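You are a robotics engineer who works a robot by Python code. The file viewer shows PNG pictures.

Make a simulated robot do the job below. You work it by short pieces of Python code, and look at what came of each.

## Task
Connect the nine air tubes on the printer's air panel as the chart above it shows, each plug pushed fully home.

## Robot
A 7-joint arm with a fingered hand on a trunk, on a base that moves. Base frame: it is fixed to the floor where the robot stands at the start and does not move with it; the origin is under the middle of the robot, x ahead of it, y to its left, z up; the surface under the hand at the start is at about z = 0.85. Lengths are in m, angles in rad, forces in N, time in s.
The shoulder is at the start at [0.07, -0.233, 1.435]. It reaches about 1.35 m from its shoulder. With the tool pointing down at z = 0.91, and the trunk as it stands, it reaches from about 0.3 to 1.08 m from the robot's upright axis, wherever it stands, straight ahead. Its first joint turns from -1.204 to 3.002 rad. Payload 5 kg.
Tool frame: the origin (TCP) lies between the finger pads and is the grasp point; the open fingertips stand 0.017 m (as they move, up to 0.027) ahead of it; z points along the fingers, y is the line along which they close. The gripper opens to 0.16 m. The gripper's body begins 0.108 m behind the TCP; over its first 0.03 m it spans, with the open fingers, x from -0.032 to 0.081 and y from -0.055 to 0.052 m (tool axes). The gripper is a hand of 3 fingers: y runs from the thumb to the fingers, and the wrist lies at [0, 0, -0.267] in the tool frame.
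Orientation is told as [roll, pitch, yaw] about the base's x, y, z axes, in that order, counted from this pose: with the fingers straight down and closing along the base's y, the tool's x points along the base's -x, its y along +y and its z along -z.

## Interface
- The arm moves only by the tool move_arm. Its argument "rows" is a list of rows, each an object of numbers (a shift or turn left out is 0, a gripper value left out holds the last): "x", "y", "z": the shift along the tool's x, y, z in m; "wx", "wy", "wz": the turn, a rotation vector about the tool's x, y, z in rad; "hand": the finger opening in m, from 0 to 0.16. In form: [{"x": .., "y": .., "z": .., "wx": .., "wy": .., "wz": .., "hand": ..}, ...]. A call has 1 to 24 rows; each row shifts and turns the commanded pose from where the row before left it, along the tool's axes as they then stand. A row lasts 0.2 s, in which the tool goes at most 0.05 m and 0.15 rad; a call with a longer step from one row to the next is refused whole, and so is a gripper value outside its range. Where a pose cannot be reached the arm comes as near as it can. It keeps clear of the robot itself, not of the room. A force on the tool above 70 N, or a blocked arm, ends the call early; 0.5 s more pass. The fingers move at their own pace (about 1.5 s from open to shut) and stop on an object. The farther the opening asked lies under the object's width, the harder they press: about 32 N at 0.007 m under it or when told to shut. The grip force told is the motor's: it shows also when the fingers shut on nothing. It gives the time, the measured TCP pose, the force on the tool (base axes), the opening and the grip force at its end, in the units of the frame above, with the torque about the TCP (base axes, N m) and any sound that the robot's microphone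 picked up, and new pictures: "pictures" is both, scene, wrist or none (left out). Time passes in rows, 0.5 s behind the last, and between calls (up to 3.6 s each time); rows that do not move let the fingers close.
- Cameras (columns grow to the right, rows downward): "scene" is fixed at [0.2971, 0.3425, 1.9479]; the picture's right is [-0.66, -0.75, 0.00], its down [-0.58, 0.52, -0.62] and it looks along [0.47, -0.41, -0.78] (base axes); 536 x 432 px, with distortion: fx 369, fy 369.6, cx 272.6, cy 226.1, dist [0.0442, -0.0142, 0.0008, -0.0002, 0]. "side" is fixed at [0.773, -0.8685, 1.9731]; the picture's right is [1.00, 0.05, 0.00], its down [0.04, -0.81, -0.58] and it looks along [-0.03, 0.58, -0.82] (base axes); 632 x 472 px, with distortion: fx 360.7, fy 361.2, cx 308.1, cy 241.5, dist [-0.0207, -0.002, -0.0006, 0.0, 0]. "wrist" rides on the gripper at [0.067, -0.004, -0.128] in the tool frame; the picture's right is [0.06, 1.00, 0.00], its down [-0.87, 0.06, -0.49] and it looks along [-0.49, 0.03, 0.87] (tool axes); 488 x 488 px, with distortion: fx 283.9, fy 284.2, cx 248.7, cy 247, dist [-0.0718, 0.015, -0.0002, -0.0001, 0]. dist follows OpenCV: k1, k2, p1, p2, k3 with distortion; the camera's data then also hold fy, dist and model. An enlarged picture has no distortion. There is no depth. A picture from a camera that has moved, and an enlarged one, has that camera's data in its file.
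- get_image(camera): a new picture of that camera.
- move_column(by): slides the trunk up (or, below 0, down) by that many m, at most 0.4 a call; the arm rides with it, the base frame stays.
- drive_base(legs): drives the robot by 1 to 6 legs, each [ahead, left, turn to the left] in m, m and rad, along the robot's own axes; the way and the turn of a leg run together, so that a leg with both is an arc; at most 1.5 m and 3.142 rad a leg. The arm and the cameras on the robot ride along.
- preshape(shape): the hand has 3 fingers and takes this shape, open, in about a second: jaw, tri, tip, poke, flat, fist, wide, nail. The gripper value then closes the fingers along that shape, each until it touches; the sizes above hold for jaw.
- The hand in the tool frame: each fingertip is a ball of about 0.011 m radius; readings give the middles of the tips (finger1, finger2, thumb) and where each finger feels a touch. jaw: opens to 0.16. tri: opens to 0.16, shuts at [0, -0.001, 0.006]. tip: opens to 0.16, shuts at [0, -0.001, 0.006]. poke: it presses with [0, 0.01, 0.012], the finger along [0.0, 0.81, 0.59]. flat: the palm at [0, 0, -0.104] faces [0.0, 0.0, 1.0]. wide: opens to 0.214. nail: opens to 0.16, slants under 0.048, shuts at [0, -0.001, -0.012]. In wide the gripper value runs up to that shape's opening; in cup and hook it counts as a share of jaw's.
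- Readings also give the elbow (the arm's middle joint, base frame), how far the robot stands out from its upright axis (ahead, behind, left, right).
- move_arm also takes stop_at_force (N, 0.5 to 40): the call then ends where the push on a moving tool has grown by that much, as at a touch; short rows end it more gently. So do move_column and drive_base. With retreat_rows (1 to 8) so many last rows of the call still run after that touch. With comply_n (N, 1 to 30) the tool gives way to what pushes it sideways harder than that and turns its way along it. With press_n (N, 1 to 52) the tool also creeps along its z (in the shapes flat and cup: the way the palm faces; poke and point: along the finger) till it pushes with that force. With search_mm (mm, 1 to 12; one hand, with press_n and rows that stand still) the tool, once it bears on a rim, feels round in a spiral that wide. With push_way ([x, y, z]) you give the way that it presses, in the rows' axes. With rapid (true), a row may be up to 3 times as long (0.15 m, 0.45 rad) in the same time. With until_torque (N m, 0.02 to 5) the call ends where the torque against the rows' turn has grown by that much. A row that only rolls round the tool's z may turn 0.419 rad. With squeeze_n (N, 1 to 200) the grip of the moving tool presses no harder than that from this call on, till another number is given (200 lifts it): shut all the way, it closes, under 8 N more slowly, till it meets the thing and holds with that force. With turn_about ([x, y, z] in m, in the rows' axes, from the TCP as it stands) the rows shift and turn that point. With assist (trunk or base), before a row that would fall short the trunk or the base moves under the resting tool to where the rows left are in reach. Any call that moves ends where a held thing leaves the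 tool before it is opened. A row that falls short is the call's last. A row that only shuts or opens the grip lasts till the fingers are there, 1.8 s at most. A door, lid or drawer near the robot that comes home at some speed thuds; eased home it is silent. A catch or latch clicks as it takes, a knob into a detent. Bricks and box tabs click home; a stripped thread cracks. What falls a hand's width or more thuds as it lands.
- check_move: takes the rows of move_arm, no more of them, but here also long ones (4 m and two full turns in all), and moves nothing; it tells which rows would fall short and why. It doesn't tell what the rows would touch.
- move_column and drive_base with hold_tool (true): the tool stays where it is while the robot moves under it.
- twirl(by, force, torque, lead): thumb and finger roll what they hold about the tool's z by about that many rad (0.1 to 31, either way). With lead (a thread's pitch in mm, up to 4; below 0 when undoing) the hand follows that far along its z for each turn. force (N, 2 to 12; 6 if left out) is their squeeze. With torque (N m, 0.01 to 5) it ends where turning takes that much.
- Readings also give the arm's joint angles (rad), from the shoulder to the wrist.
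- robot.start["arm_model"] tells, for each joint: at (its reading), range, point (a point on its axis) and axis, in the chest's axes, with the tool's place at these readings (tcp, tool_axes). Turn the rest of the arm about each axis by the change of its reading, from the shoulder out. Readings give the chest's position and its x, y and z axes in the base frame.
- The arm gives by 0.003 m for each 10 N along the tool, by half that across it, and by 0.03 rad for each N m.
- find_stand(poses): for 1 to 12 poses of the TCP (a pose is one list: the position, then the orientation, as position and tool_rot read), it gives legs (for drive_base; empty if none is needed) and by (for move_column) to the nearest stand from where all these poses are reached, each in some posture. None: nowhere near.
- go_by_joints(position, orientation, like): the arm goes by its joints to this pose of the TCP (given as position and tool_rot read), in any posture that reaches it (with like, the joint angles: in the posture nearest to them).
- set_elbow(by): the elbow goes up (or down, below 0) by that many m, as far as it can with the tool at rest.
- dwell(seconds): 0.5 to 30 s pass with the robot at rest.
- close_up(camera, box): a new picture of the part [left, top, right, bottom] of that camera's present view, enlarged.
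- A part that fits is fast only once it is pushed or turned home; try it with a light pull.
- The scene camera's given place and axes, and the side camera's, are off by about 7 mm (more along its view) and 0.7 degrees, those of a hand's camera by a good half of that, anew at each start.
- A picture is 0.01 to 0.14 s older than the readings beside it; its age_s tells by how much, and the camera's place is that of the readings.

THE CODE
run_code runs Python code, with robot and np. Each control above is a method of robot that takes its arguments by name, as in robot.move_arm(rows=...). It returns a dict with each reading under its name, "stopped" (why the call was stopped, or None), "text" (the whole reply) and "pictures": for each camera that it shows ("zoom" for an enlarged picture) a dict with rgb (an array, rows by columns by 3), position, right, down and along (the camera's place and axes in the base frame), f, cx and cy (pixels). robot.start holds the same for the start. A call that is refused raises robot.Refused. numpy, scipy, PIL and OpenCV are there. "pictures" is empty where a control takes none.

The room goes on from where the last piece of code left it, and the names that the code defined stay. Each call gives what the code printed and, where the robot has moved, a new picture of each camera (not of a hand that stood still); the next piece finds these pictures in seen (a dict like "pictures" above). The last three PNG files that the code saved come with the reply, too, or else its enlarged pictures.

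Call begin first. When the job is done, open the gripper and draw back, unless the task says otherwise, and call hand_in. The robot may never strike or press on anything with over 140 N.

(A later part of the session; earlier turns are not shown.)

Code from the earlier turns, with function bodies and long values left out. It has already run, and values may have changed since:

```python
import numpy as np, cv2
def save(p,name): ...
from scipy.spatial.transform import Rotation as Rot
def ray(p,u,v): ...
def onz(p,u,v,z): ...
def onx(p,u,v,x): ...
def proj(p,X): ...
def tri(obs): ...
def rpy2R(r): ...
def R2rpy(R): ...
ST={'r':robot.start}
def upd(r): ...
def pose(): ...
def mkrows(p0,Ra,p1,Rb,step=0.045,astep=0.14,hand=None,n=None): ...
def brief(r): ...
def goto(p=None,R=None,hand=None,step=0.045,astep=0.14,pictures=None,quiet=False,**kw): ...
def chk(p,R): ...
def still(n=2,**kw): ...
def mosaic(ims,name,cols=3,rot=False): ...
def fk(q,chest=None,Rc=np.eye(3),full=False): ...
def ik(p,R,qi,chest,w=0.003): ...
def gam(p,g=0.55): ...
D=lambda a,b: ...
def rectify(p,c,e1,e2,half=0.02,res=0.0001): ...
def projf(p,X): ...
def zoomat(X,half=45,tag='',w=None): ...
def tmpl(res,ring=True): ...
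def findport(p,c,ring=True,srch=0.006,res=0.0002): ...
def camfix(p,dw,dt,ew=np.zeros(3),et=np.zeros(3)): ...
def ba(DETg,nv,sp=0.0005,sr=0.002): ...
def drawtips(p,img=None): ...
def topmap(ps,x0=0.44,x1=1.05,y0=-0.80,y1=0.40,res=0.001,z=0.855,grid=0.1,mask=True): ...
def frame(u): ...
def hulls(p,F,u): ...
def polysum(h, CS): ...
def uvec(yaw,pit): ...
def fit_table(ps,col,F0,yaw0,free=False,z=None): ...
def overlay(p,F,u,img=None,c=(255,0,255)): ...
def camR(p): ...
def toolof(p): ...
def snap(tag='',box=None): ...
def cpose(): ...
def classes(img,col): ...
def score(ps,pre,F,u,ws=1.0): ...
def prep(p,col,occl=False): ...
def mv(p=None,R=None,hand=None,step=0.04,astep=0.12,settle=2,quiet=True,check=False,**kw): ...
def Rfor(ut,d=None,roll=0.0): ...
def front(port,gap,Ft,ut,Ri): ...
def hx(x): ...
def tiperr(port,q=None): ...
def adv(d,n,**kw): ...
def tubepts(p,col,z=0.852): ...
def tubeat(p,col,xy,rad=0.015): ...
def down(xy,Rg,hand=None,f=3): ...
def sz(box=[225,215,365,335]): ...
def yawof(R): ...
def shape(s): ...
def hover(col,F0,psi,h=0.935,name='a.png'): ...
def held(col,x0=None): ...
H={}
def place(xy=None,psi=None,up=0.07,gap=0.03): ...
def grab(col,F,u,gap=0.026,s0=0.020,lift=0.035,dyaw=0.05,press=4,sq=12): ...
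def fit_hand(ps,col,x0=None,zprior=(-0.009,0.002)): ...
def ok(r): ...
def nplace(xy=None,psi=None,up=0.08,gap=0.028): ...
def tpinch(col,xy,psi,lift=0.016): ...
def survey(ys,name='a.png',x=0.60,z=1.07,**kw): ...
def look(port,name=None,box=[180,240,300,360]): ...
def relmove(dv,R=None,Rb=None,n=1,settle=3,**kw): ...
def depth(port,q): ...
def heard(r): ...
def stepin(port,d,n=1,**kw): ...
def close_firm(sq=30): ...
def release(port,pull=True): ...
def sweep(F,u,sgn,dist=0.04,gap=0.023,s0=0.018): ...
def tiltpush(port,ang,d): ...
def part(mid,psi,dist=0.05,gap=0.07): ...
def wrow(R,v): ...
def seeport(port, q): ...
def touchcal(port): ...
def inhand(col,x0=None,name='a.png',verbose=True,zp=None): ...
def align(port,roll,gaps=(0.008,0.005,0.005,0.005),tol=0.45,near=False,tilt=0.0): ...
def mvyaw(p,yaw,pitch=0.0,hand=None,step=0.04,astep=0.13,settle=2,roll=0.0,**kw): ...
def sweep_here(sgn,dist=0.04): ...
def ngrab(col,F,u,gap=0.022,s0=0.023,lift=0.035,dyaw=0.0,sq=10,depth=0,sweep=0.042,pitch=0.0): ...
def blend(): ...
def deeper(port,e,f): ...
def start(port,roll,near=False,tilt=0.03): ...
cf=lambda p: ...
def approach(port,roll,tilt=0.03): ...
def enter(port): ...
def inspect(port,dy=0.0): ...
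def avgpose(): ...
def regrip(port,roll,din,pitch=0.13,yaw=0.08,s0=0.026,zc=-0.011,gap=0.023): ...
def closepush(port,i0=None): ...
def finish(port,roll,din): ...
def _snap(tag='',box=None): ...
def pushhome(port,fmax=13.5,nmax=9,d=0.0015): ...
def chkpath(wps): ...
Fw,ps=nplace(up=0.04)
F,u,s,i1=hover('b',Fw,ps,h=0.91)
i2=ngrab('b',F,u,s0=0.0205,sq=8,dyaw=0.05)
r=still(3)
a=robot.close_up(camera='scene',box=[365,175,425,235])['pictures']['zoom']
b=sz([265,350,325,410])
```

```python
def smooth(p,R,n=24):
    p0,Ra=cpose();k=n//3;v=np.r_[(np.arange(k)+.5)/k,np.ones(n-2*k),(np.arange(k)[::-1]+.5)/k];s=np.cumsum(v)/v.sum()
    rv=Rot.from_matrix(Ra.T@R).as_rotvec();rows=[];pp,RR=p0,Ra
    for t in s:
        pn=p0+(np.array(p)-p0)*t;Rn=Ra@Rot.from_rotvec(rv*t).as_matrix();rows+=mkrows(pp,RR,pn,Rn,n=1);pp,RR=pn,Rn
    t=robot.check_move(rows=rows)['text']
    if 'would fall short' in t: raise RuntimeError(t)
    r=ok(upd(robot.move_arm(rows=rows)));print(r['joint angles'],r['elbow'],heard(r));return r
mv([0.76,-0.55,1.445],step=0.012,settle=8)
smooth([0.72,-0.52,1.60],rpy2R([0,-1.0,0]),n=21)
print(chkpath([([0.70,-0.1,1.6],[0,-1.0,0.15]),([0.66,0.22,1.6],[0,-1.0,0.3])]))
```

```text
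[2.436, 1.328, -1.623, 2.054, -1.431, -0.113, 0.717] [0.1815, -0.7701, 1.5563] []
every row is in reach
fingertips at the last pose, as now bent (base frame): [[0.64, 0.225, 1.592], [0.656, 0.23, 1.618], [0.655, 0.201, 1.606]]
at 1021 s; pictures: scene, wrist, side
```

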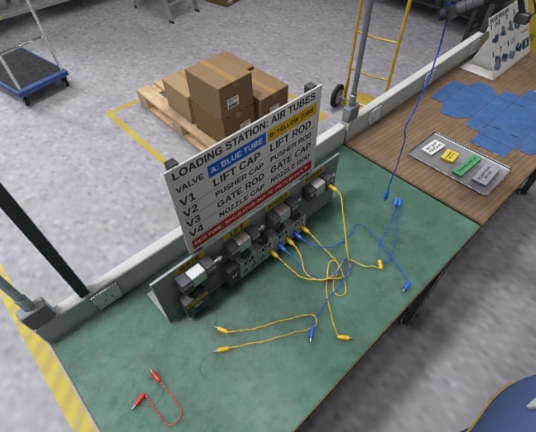

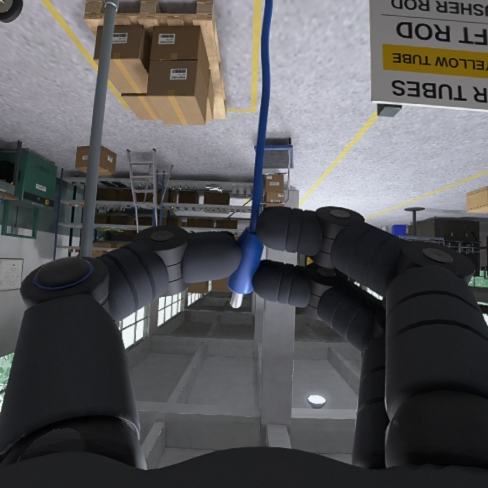

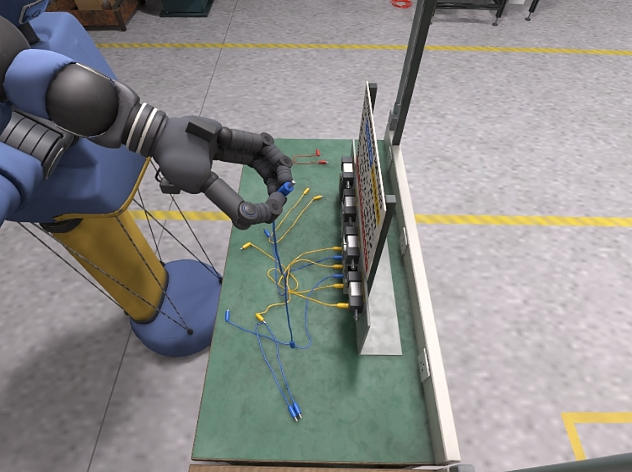

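```python
smooth([0.72,-0.1,1.6],rpy2R([0,-1.0,0.15]))
smooth([0.63,0.30,1.52],rpy2R([0,-0.9,0.3]))
smooth([0.62,0.29,1.44],rpy2R([0,-0.8,0.3]),n=12)
```

```text
[2.541, 0.679, -1.768, 2.213, -1.286, -0.134, 1.421] [0.3362, -0.5574, 1.8099] []
[2.536, -0.03, -1.7, 1.963, -1.204, -0.073, 1.794] [0.3925, -0.1793, 1.8876] []
[2.457, -0.044, -1.724, 2.011, -1.192, -0.063, 1.831] [0.4253, -0.17, 1.8668] []
at 1042 s; pictures: scene, wrist, side
```

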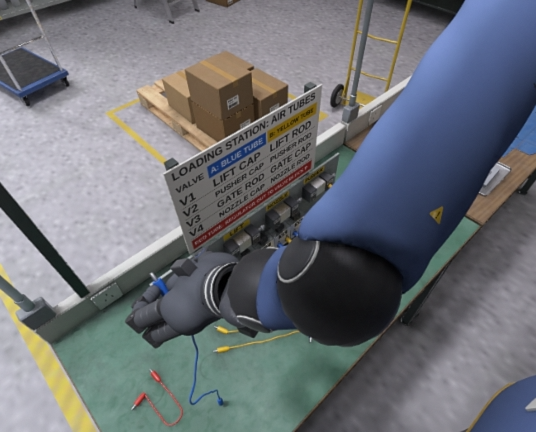

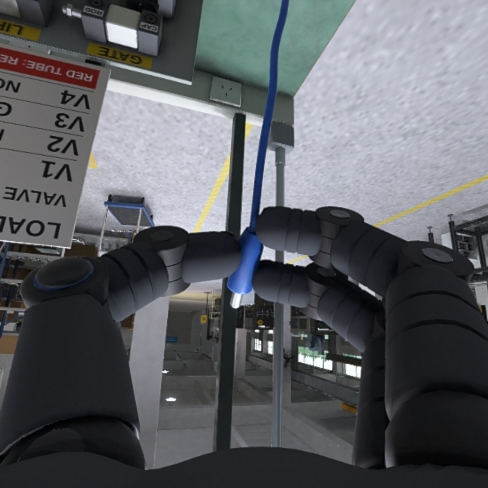

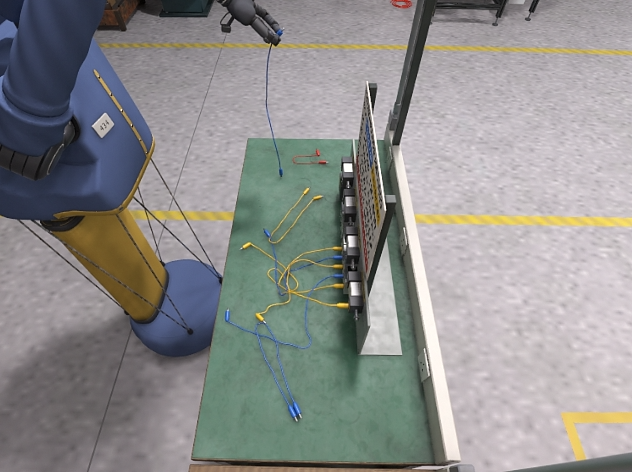

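```python
ok(mvyaw([0.65,0.15,1.39],0.2,pitch=-0.7,step=0.025,settle=0))
ok(mvyaw([0.68,-0.02,1.28],0.0,pitch=-0.5,step=0.025,settle=0))
ok(mvyaw([0.69,-0.13,1.10],-0.2,pitch=-0.2,step=0.025,settle=0))
i3=approach('V2A',-0.4);mosaic([i3,sz([235,150,365,280])],'a.png',cols=2)
```

```text
[1.82, 0.11, -2.307, 1.772, -1.237, 0.061, 1.426] [0.6196, -0.2647, 1.5466]
inhand F [-0.0229 -0.0035 -0.0064] yaw 0.166 pitch -0.019 tip [-0.0367 -0.0058 -0.0067] score 551 touchz [-0.0084, -0.0083, -0.0101]
blend dz -1.1
at 1054 s; pictures: scene, wrist, side, a.png
```

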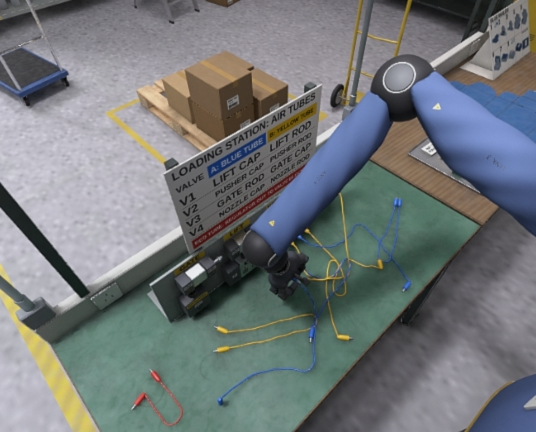

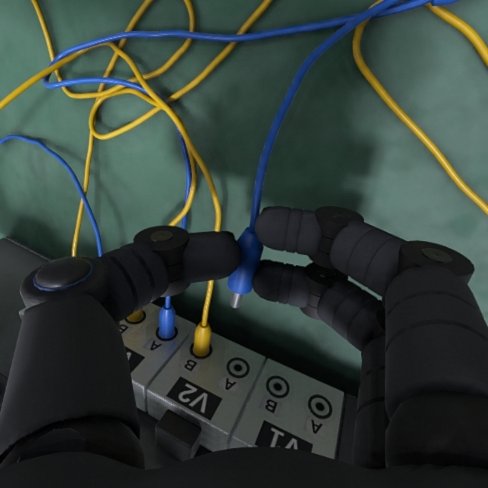

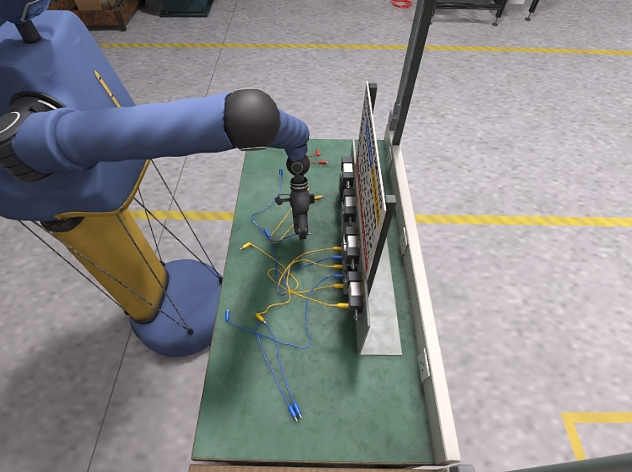

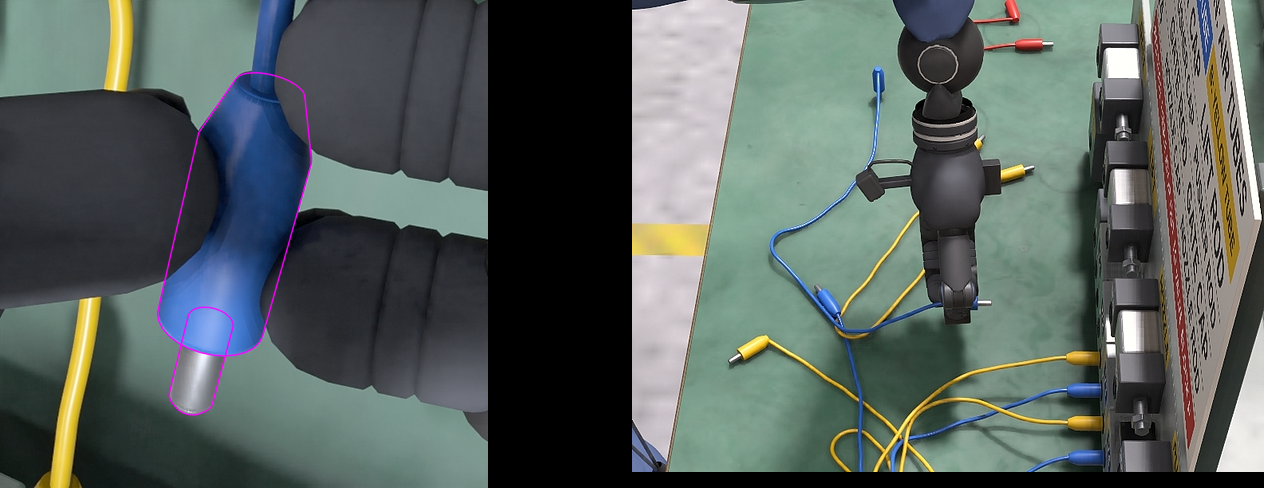

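```python
def insert(port,roll,tilt=0.04):
    ims,e,f=start(port,roll,tilt=tilt);mosaic([gam(i,0.8) for i in ims],'b.png',cols=2)
    if e[0]>5.3 and f>1.3: return finish(port,roll,e[0]/1000)
    print('NOT ENTERED')
insert('V2A',-0.4)
```

```text
tip [-13.85   0.52  -1.9 ] off [ 0.1 -0.2  0.1] sc 0.92 dir [ 0.999 -0.     0.043] [-0.19, 0.4, -0.07]
tip [-8.68 -0.41  0.  ] off [-0.6 -0.5 -0.4] sc 0.91 dir [0.999 0.002 0.036] [0.24, 0.42, 0.07]
d [ 4.   0.4 -0.1] F [-2.27, -0.52, 0.44] T [0.02, -0.05, 0.0] gf 7.7  []
d [5.  1.  0.3] F [-3.28, 0.39, 0.16] T [-0.02, -0.05, 0.03] gf 7.6  []
d [ 6.6 -0.3 -0.3] F [-3.29, 0.14, -0.1] T [-0.01, -0.02, 0.02] gf 7.9  []
regrip pose [ 7.4  0.3 -0.4] [-0.26, 0.24, 0.37] None
closed [-0.62, 0.3, -0.08] [0.0, -0.02, 0.03] 18.1 [[0.0151, 0.0083, -0.0105], [-0.015, 0.0137, -0.0123], [0.0004, -0.015, -0.0146]] [[0.0085, 0.0038, -0.0106], [-0.0149, 0.0053, -0.0107], [-0.0004, -0.0077, -0.0114]]
d [ 7.6 -0.9  0.9] F [-3.12, 1.05, 0.12] T [0.0, -0.03, 0.06] gf 25.9  []
d [7.9 0.7 0.4] F [-5.95, 0.14, 0.57] T [-0.02, -0.04, 0.08] gf 25.6  []
d [8.1 2.2 0.6] F [-10.87, -0.23, 2.36] T [0.01, -0.12, 0.06] gf 25.5  []
d [8.6 2.6 0.6] F [-15.18, -0.72, 2.78] T [0.01, -0.18, 0.08] gf 25.8  []
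d [10.4  0.6  0.8] F [-19.48, -1.58, 3.5] T [0.01, -0.23, 0.11] gf 25.6  []
d [12.2  1.6  0.4] F [-19.53, -0.79, 2.91] T [0.02, -0.16, 0.06] gf 26.3  []
d [13.6  1.5  0.7] F [-16.43, -0.17, 3.12] T [0.05, -0.15, 0.11] gf 25.9  []
d [13.6  1.8  1.6] F [-15.99, 0.4, 2.89] T [0.02, -0.11, 0.05] gf 26.6  ['heard: snap']
snapped True
d [13.   1.6  1.9] F [-1.4, 1.95, 2.31] T [0.01, 0.01, 0.04] gf 26.4  []
d [12.9  1.4  1.9] F [0.81, 3.08, 1.0] T [0.03, 0.01, 0.07] gf 26.0  []
d [15.6 -0.   0.2] F [4.51, 3.69, 0.16] T [0.01, 0.06, 0.08] gf 26.3  []
at 1090 s; pictures: scene, wrist, side, b.png, a.png
```

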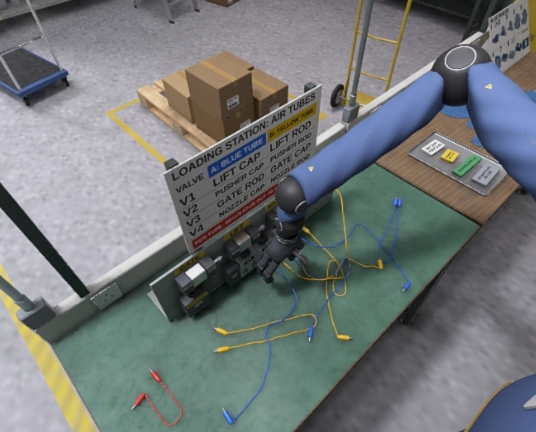

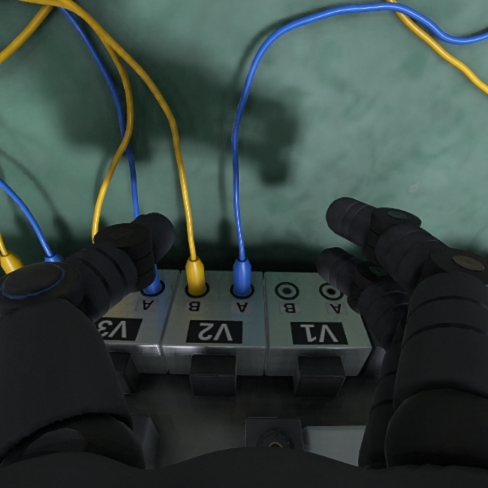

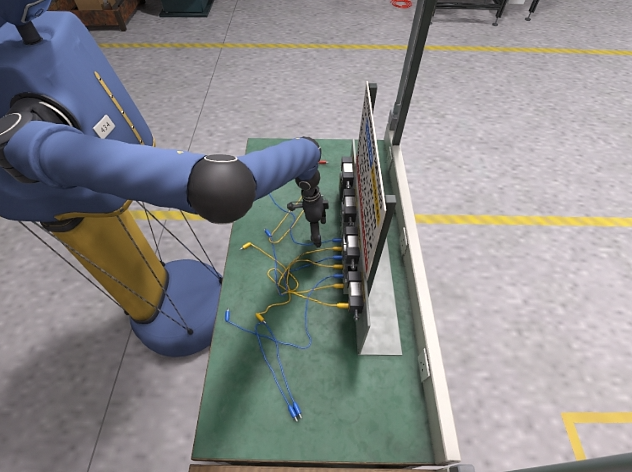

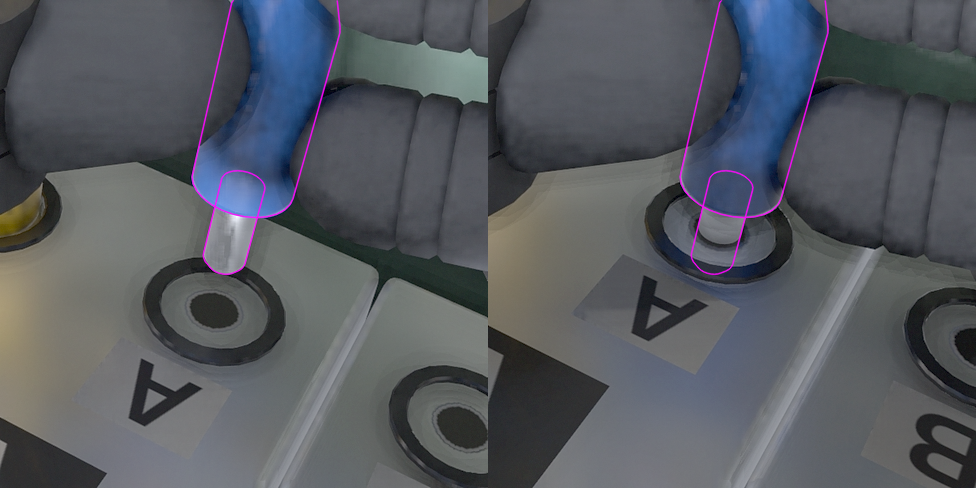

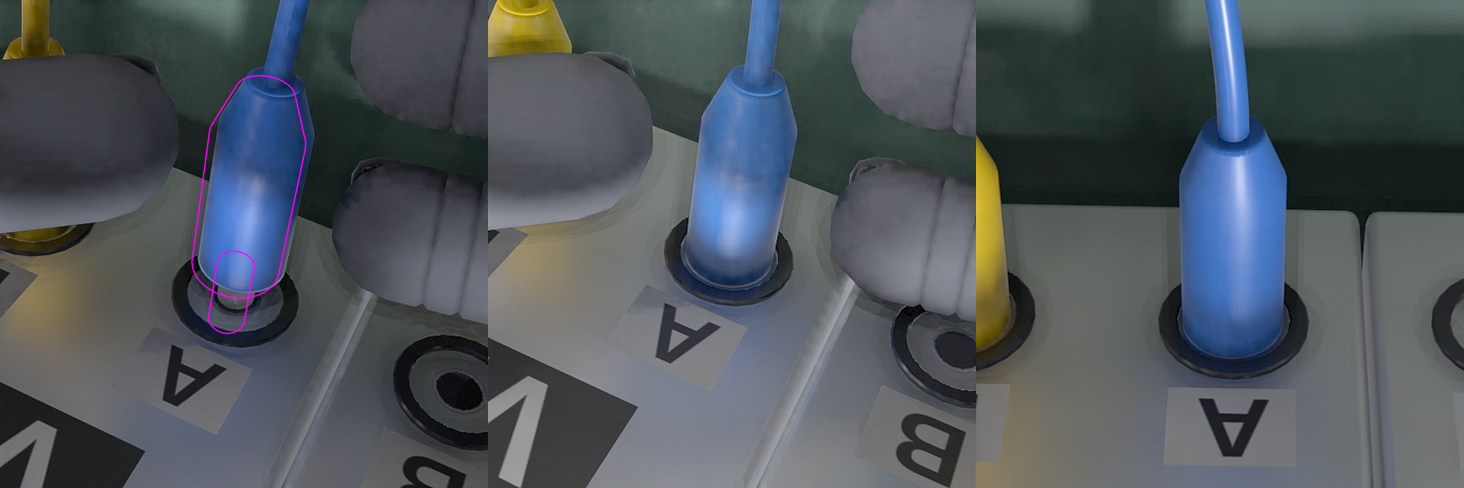

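```python
names=[k for k,v in globals().items() if callable(v) and getattr(v,'__module__',None) in ('__main__',None,'builtins') and hasattr(v,'__code__')]
ok(mvyaw([0.68,-0.086,1.05],0,pitch=0.0,hand=0.16,settle=0))
ms=survey([-0.55,-0.3,-0.05,0.2,0.36],'b.png',y0=-0.8,y1=0.58,z=1.1,x=0.58)
```

```text
at 1104 s; pictures: scene, wrist, side, b.png
```

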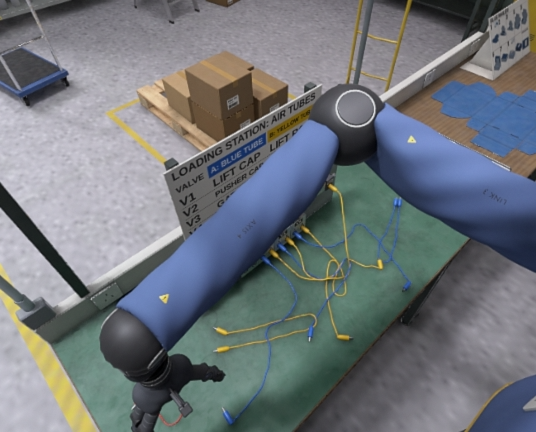

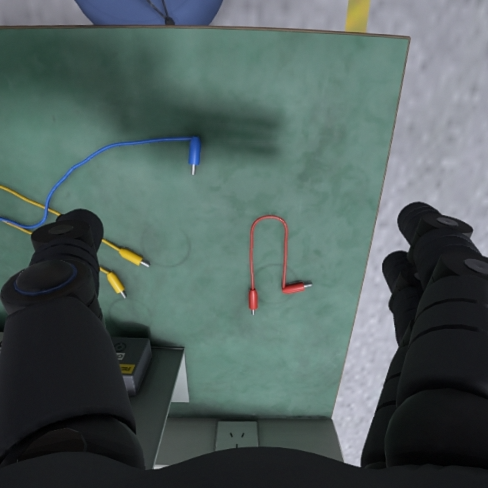

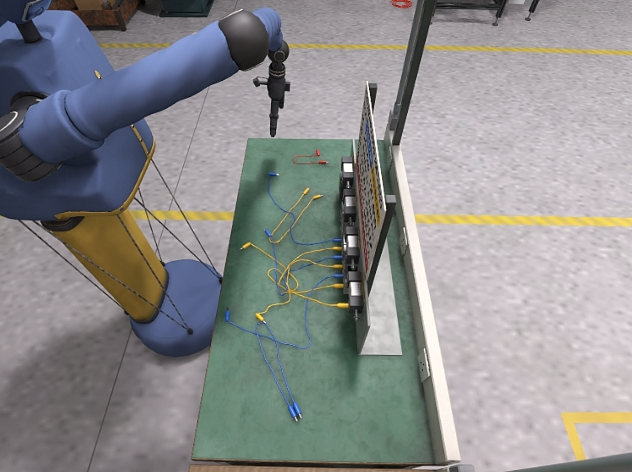

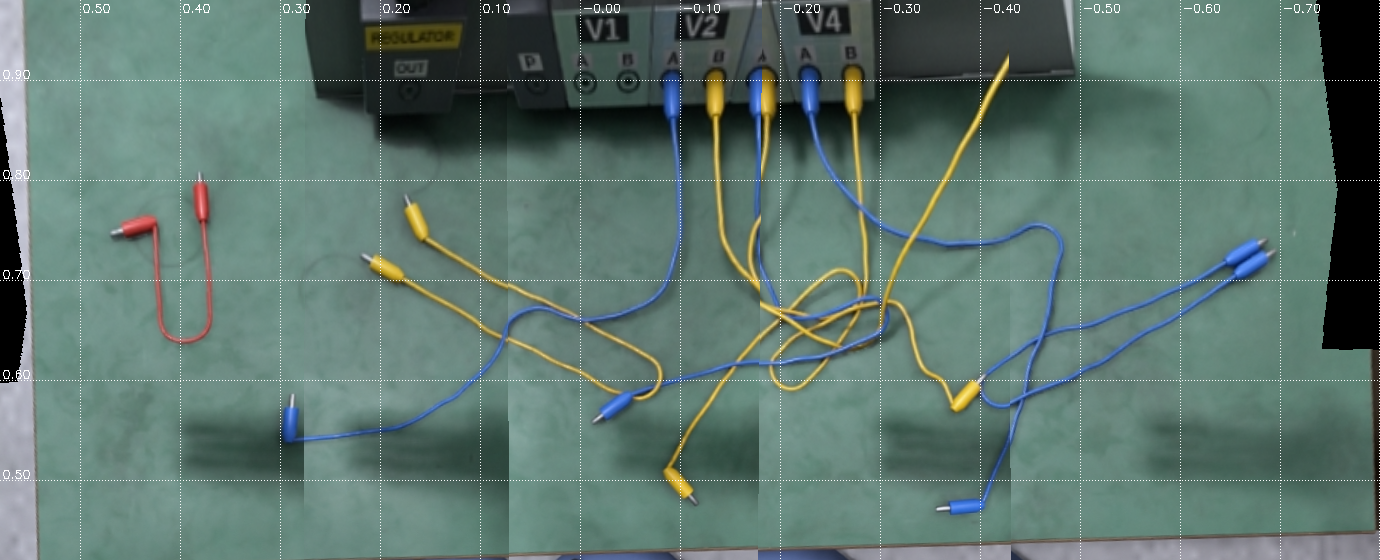

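```python
shape('nail')
F,u,s,img=hover('b',[0.572,0.288],-0.05,h=0.92)
if s>250:
    img2=ngrab('b',F,u,s0=0.022,sq=10)
    mosaic([img,img2],'a.png',cols=2)
```

```text
plug [0.5724 0.2921 0.8565] psi -0.093 score 376
down [0.5515 0.2948 0.8489] [0.0011 0.0011] [-0.2, 0.4, 2.2] [None, [-0.0169, 0.0171, -0.001], [0.0, -0.0223, -0.0025]]
gf 10.2 tips [[0.0152, 0.0135, -0.0122], [-0.0148, 0.0128, -0.012], [0.0, -0.0173, -0.0136]] touch [[0.0132, 0.0065, -0.0098], [-0.0157, 0.0047, -0.0099], [-0.0009, -0.0084, -0.0111]] None
inhand F [-0.0163 -0.0015 -0.0075] yaw 0.068 pitch -0.014 tip [-0.0302 -0.0025 -0.0077] score 622 touchz [-0.0098, -0.0099, -0.0111]
at 1117 s; pictures: scene, wrist, side, a.png
```

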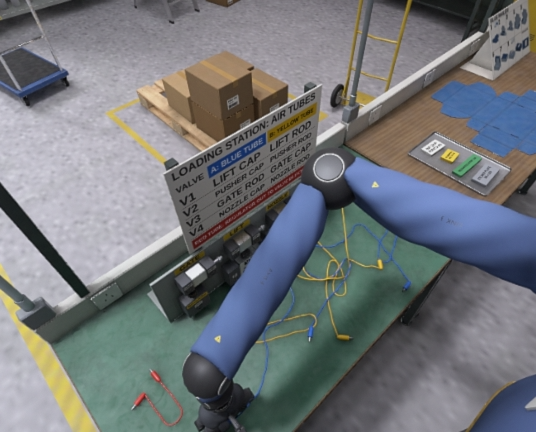

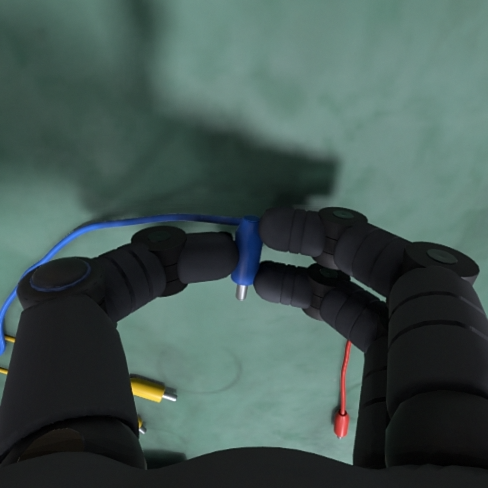

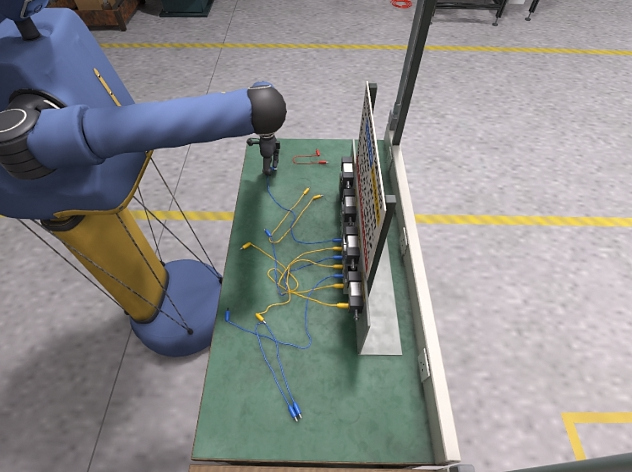

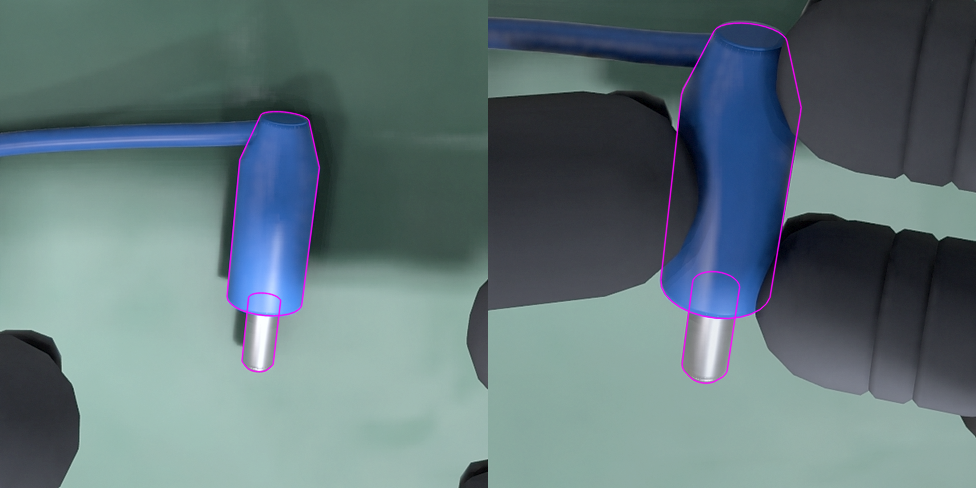

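```python
Fw,psi=nplace([0.552,0.305],psi=1.45)
F,u,s,img=hover('b',Fw,psi,h=0.92)
if s>250:
    img2=ngrab('b',F,u,s0=0.023,sq=10)
    mosaic([img,img2],'a.png',cols=2)
```

```text
placed [0.552  0.3065 0.8484] [0.5555 0.3225 0.8559] 1.37978249034343
plug [0.5553 0.3208 0.8565] psi 1.375 score 346
down [0.5498 0.2961 0.8487] [-0.0015 -0.0021] [0.0, 1.1, 2.7] [[0.016, 0.0183, -0.0023], [-0.0137, 0.0204, -0.0014], None]
gf 6.9 tips [[0.0155, 0.006, -0.0121], [-0.0154, 0.015, -0.012], [-0.0001, -0.0165, -0.0128]] touch [[0.0082, 0.0012, -0.0099], [-0.0159, 0.0072, -0.0099], [-0.0026, -0.0084, -0.0088]] None
inhand F [-0.0269  0.0021 -0.0068] yaw -0.110 pitch 0.010 tip [-0.0409  0.0036 -0.0066] score 479 touchz [-0.0099, -0.0099, -0.0088]
at 1139 s; pictures: scene, wrist, side, a.png
```

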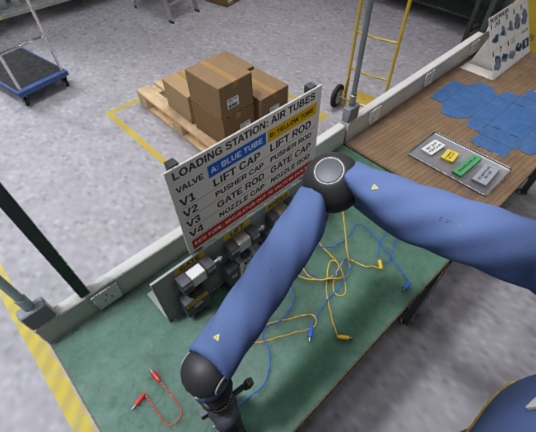

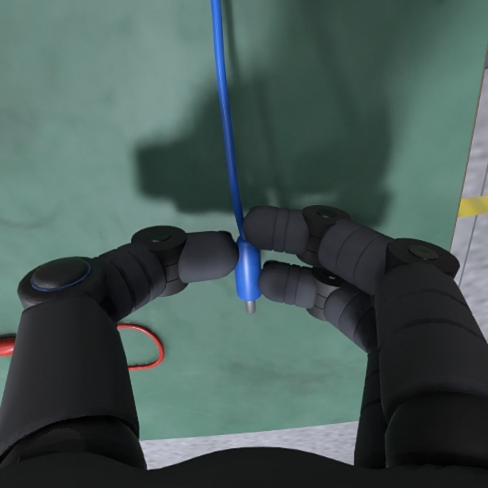

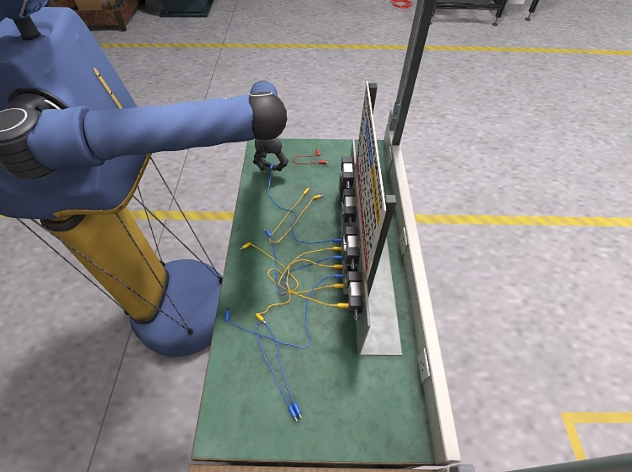

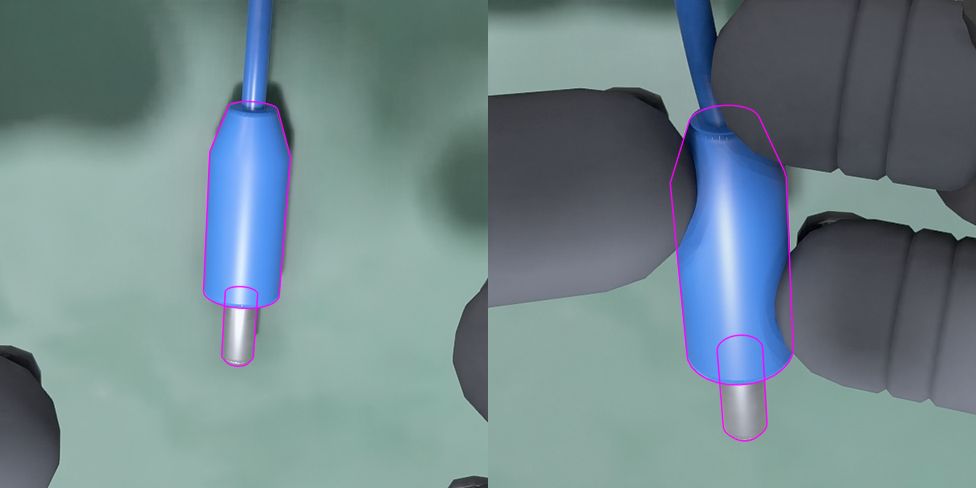

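```python
Fw,psi=nplace()
F,u,s,img=hover('b',Fw,psi,h=0.92)
if s>250:
    img2=ngrab('b',F,u,s0=0.0200,sq=10)
    mosaic([img,img2],'a.png',cols=2)
```

```text
placed [0.5506 0.2954 0.8487] [0.5537 0.3222 0.8556] 1.487044388162018
plug [0.5474 0.3226 0.8565] psi 1.454 score 315
down [0.5458 0.301  0.8489] [ 0.0002 -0.0017] [0.2, -0.8, 1.7] [None, [-0.0148, 0.0184, -0.0017], [-0.0002, -0.023, -0.0022]]
gf 9.7 tips [[0.0149, 0.0117, -0.0123], [-0.0146, 0.0145, -0.0109], [-0.0001, -0.016, -0.0142]] touch [[0.012, 0.0042, -0.0099], [-0.0148, 0.0066, -0.0086], [-0.0004, -0.0048, -0.0113]] None
inhand F [-0.0211 -0.0011 -0.0078] yaw 0.072 pitch -0.005 tip [-0.0351 -0.0021 -0.0079] score 514 touchz [-0.0099, -0.0086, -0.0113]
at 1157 s; pictures: scene, wrist, side, a.png
```

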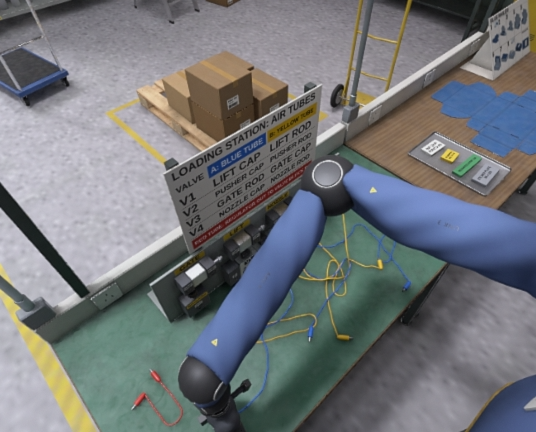

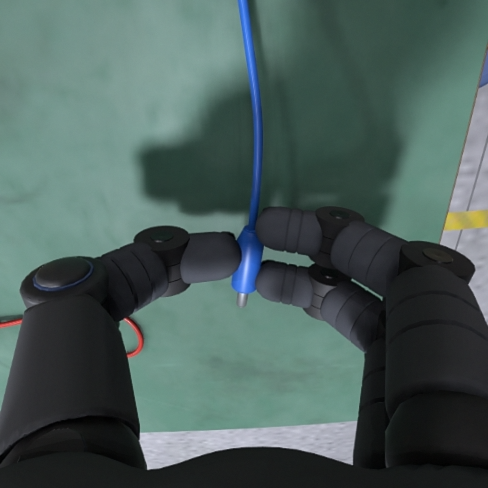

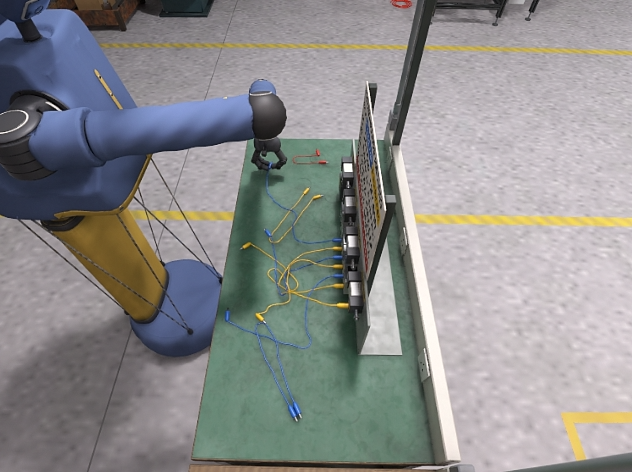

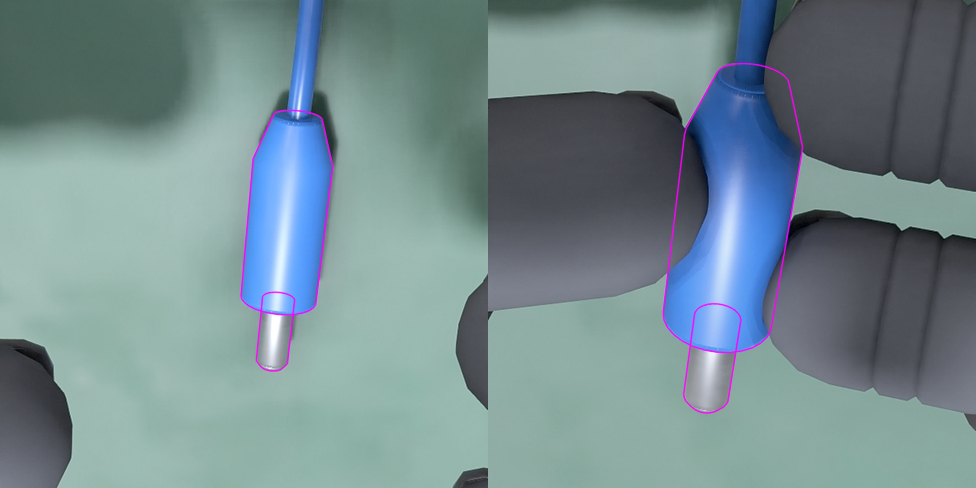

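```python
ok(mvyaw([0.57,0.23,1.05],1.2,step=0.03,settle=0))
ok(mvyaw([0.58,0.05,1.24],0.6,step=0.035,settle=0))
ok(mvyaw([0.59,-0.18,1.24],0.1,step=0.035,settle=0))
r=ok(mvyaw([0.64,-0.30,1.10],0.0,step=0.035,settle=1));print(r['force'])
img=approach('PUC',-0.3)
mosaic([img,gam(sz([225,215,385,355]),0.8)],'a.png',cols=2)
```

```text
[0.4, -0.3, 0.5]
[1.965, 0.654, -2.311, 2.056, -1.274, -0.059, 1.208] [0.5059, -0.5516, 1.5883]
inhand F [-0.0229 -0.0023 -0.008 ] yaw 0.121 pitch -0.168 tip [-0.0366 -0.0039 -0.0104] score 542 touchz [-0.0046, -0.0103, -0.01]
Traceback (most recent call last):
  File "code114", line 5, in <module>
    img=approach('PUC',-0.3)
  File "code93", line 9, in approach
    mosaic([img],'a.png',cols=1);raise RuntimeError('fit jumped')
                                 ^^^^^^^^^^^^^^^^^^^^^^^^^^^^^^^^
RuntimeError: fit jumped
at 1170 s; pictures: scene, wrist, side, a.png
```

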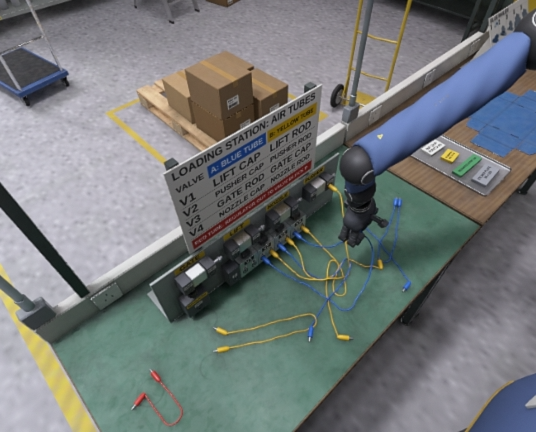

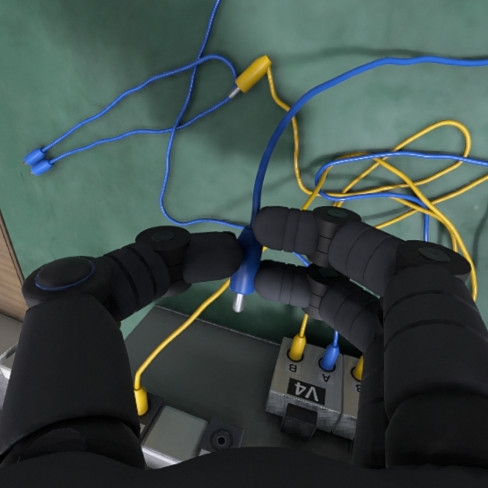

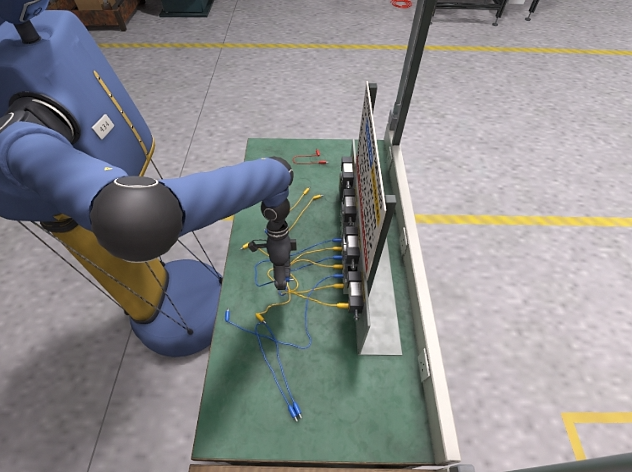

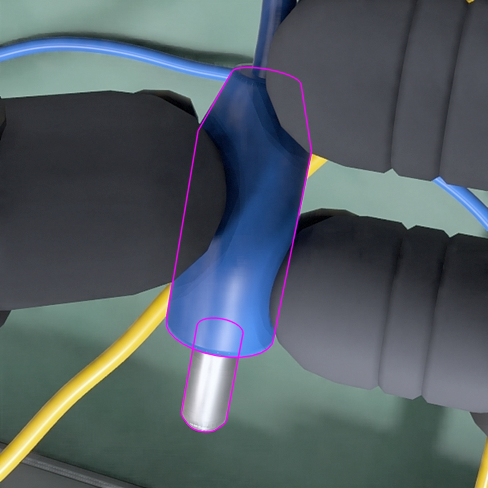

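```python
ok(mvyaw([0.56,-0.27,0.96],-0.3,step=0.03,settle=0))
Fw,psi=nplace([0.525,-0.265],psi=-0.5)
F,u,s,img=hover('b',Fw,psi,h=0.92)
```

```text
placed [ 0.5233 -0.2633  0.8519] [ 0.5423 -0.2763  0.8599] -0.6200293486009038
plug [ 0.5426 -0.2814  0.8565] psi -0.446 score 379
at 1180 s; pictures: scene, wrist, side, a.png
```

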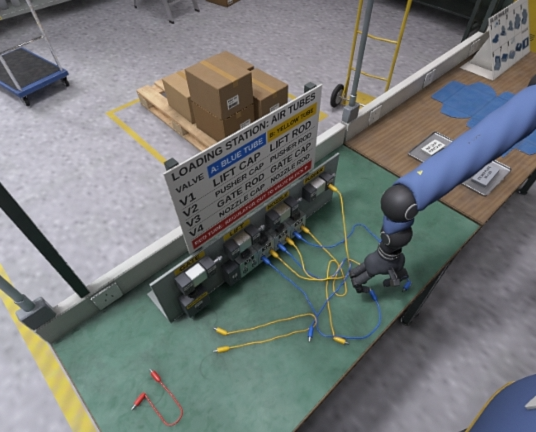

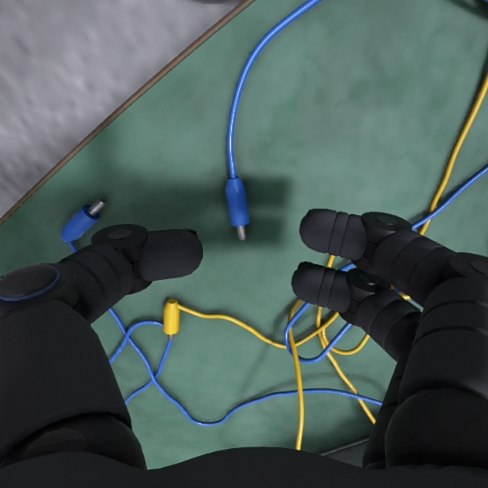

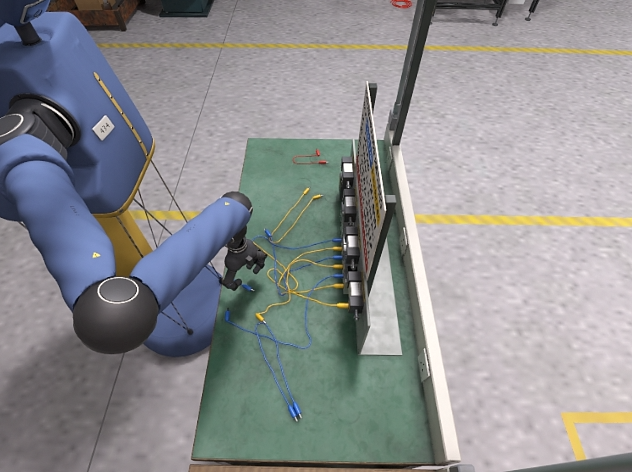

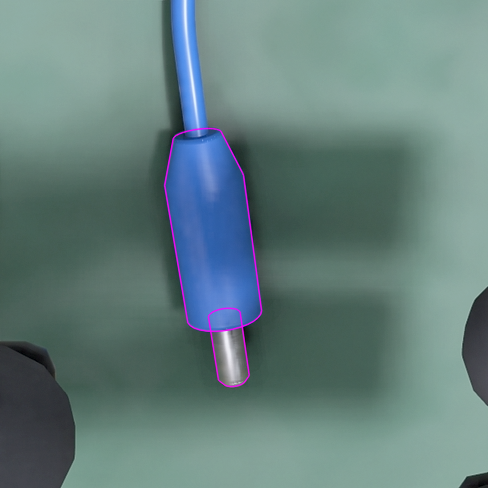

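```python
img2=ngrab('b',F,u,s0=0.0205,sq=9)
if -0.025<H['Ft'][0]<-0.0195 and abs(H['x'][4])<5:
    ok(mvyaw([0.60,-0.30,1.02],0.0,step=0.025,settle=0))
    img=approach('PUC',-0.3)
    mosaic([img2,img],'a.png',cols=2)
else: mosaic([img2],'a.png',cols=1)
```

```text
down [ 0.5268 -0.2739  0.8476] [ 0.0029 -0.0009] [-0.5, 0.3, 2.9] [[0.0132, 0.0179, -0.0013], None, [-0.0008, -0.0224, -0.0006]]
gf 8.9 tips [[0.0149, 0.0126, -0.0125], [-0.0151, 0.0131, -0.0122], [0.0001, -0.0159, -0.0127]] touch [[0.0131, 0.0047, -0.0092], [-0.0147, 0.0048, -0.0101], [-0.0012, -0.0083, -0.0091]] None
inhand F [-0.0186 -0.0013 -0.0074] yaw 0.064 pitch -0.012 tip [-0.0326 -0.0022 -0.0076] score 600 touchz [-0.0092, -0.0101, -0.0091]
at 1191 s; pictures: scene, wrist, side, a.png
```

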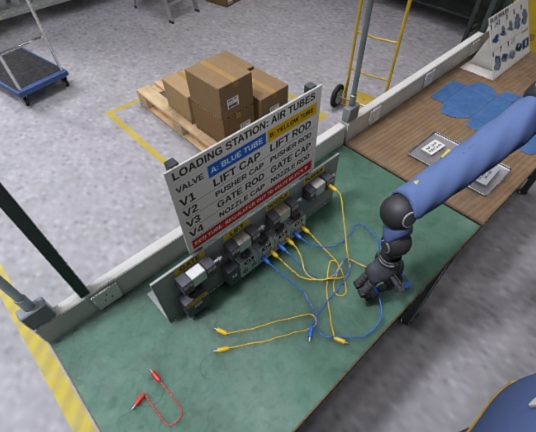

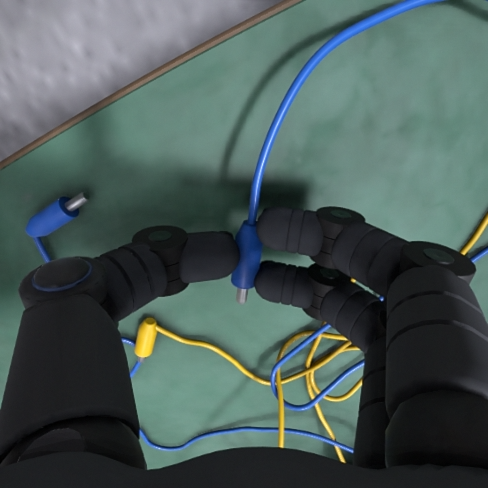

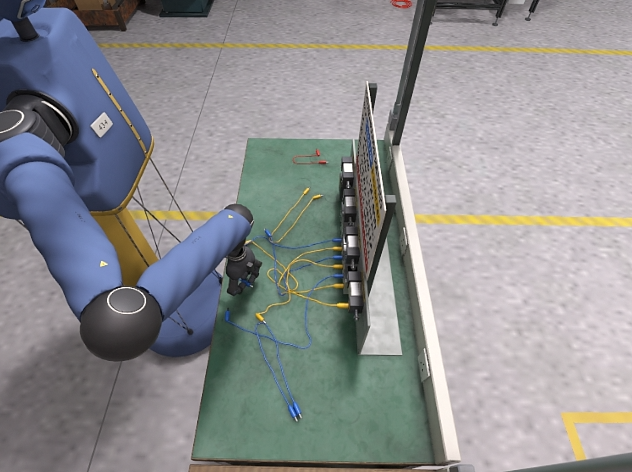

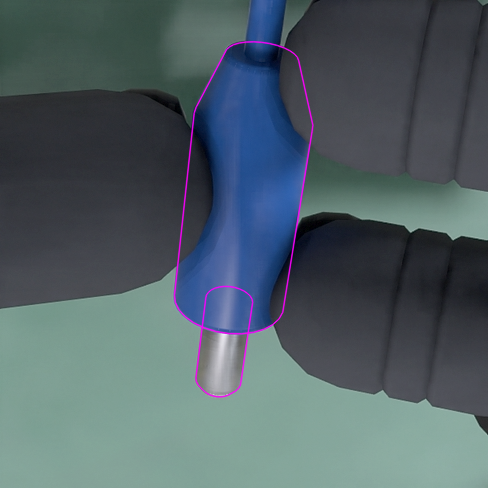

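```python
ok(mvyaw([0.60,-0.30,1.02],0.0,step=0.025,settle=0))
img=approach('PUC',-0.3)
mosaic([img],'a.png',cols=1);print(H['Ft'],H['ut'])
```

```text
[1.899, 0.689, -2.211, 2.037, -1.358, -0.079, 1.196] [0.5051, -0.5664, 1.563]
inhand F [-0.0188 -0.0014 -0.0073] yaw 0.070 pitch -0.024 tip [-0.0328 -0.0024 -0.0076] score 590 touchz [-0.0089, -0.0101, -0.0096]
blend dz -1.0
[-0.018  -0.0015 -0.0083] [-0.9973 -0.0699 -0.0243]
at 1194 s; pictures: scene, wrist, side, a.png
```

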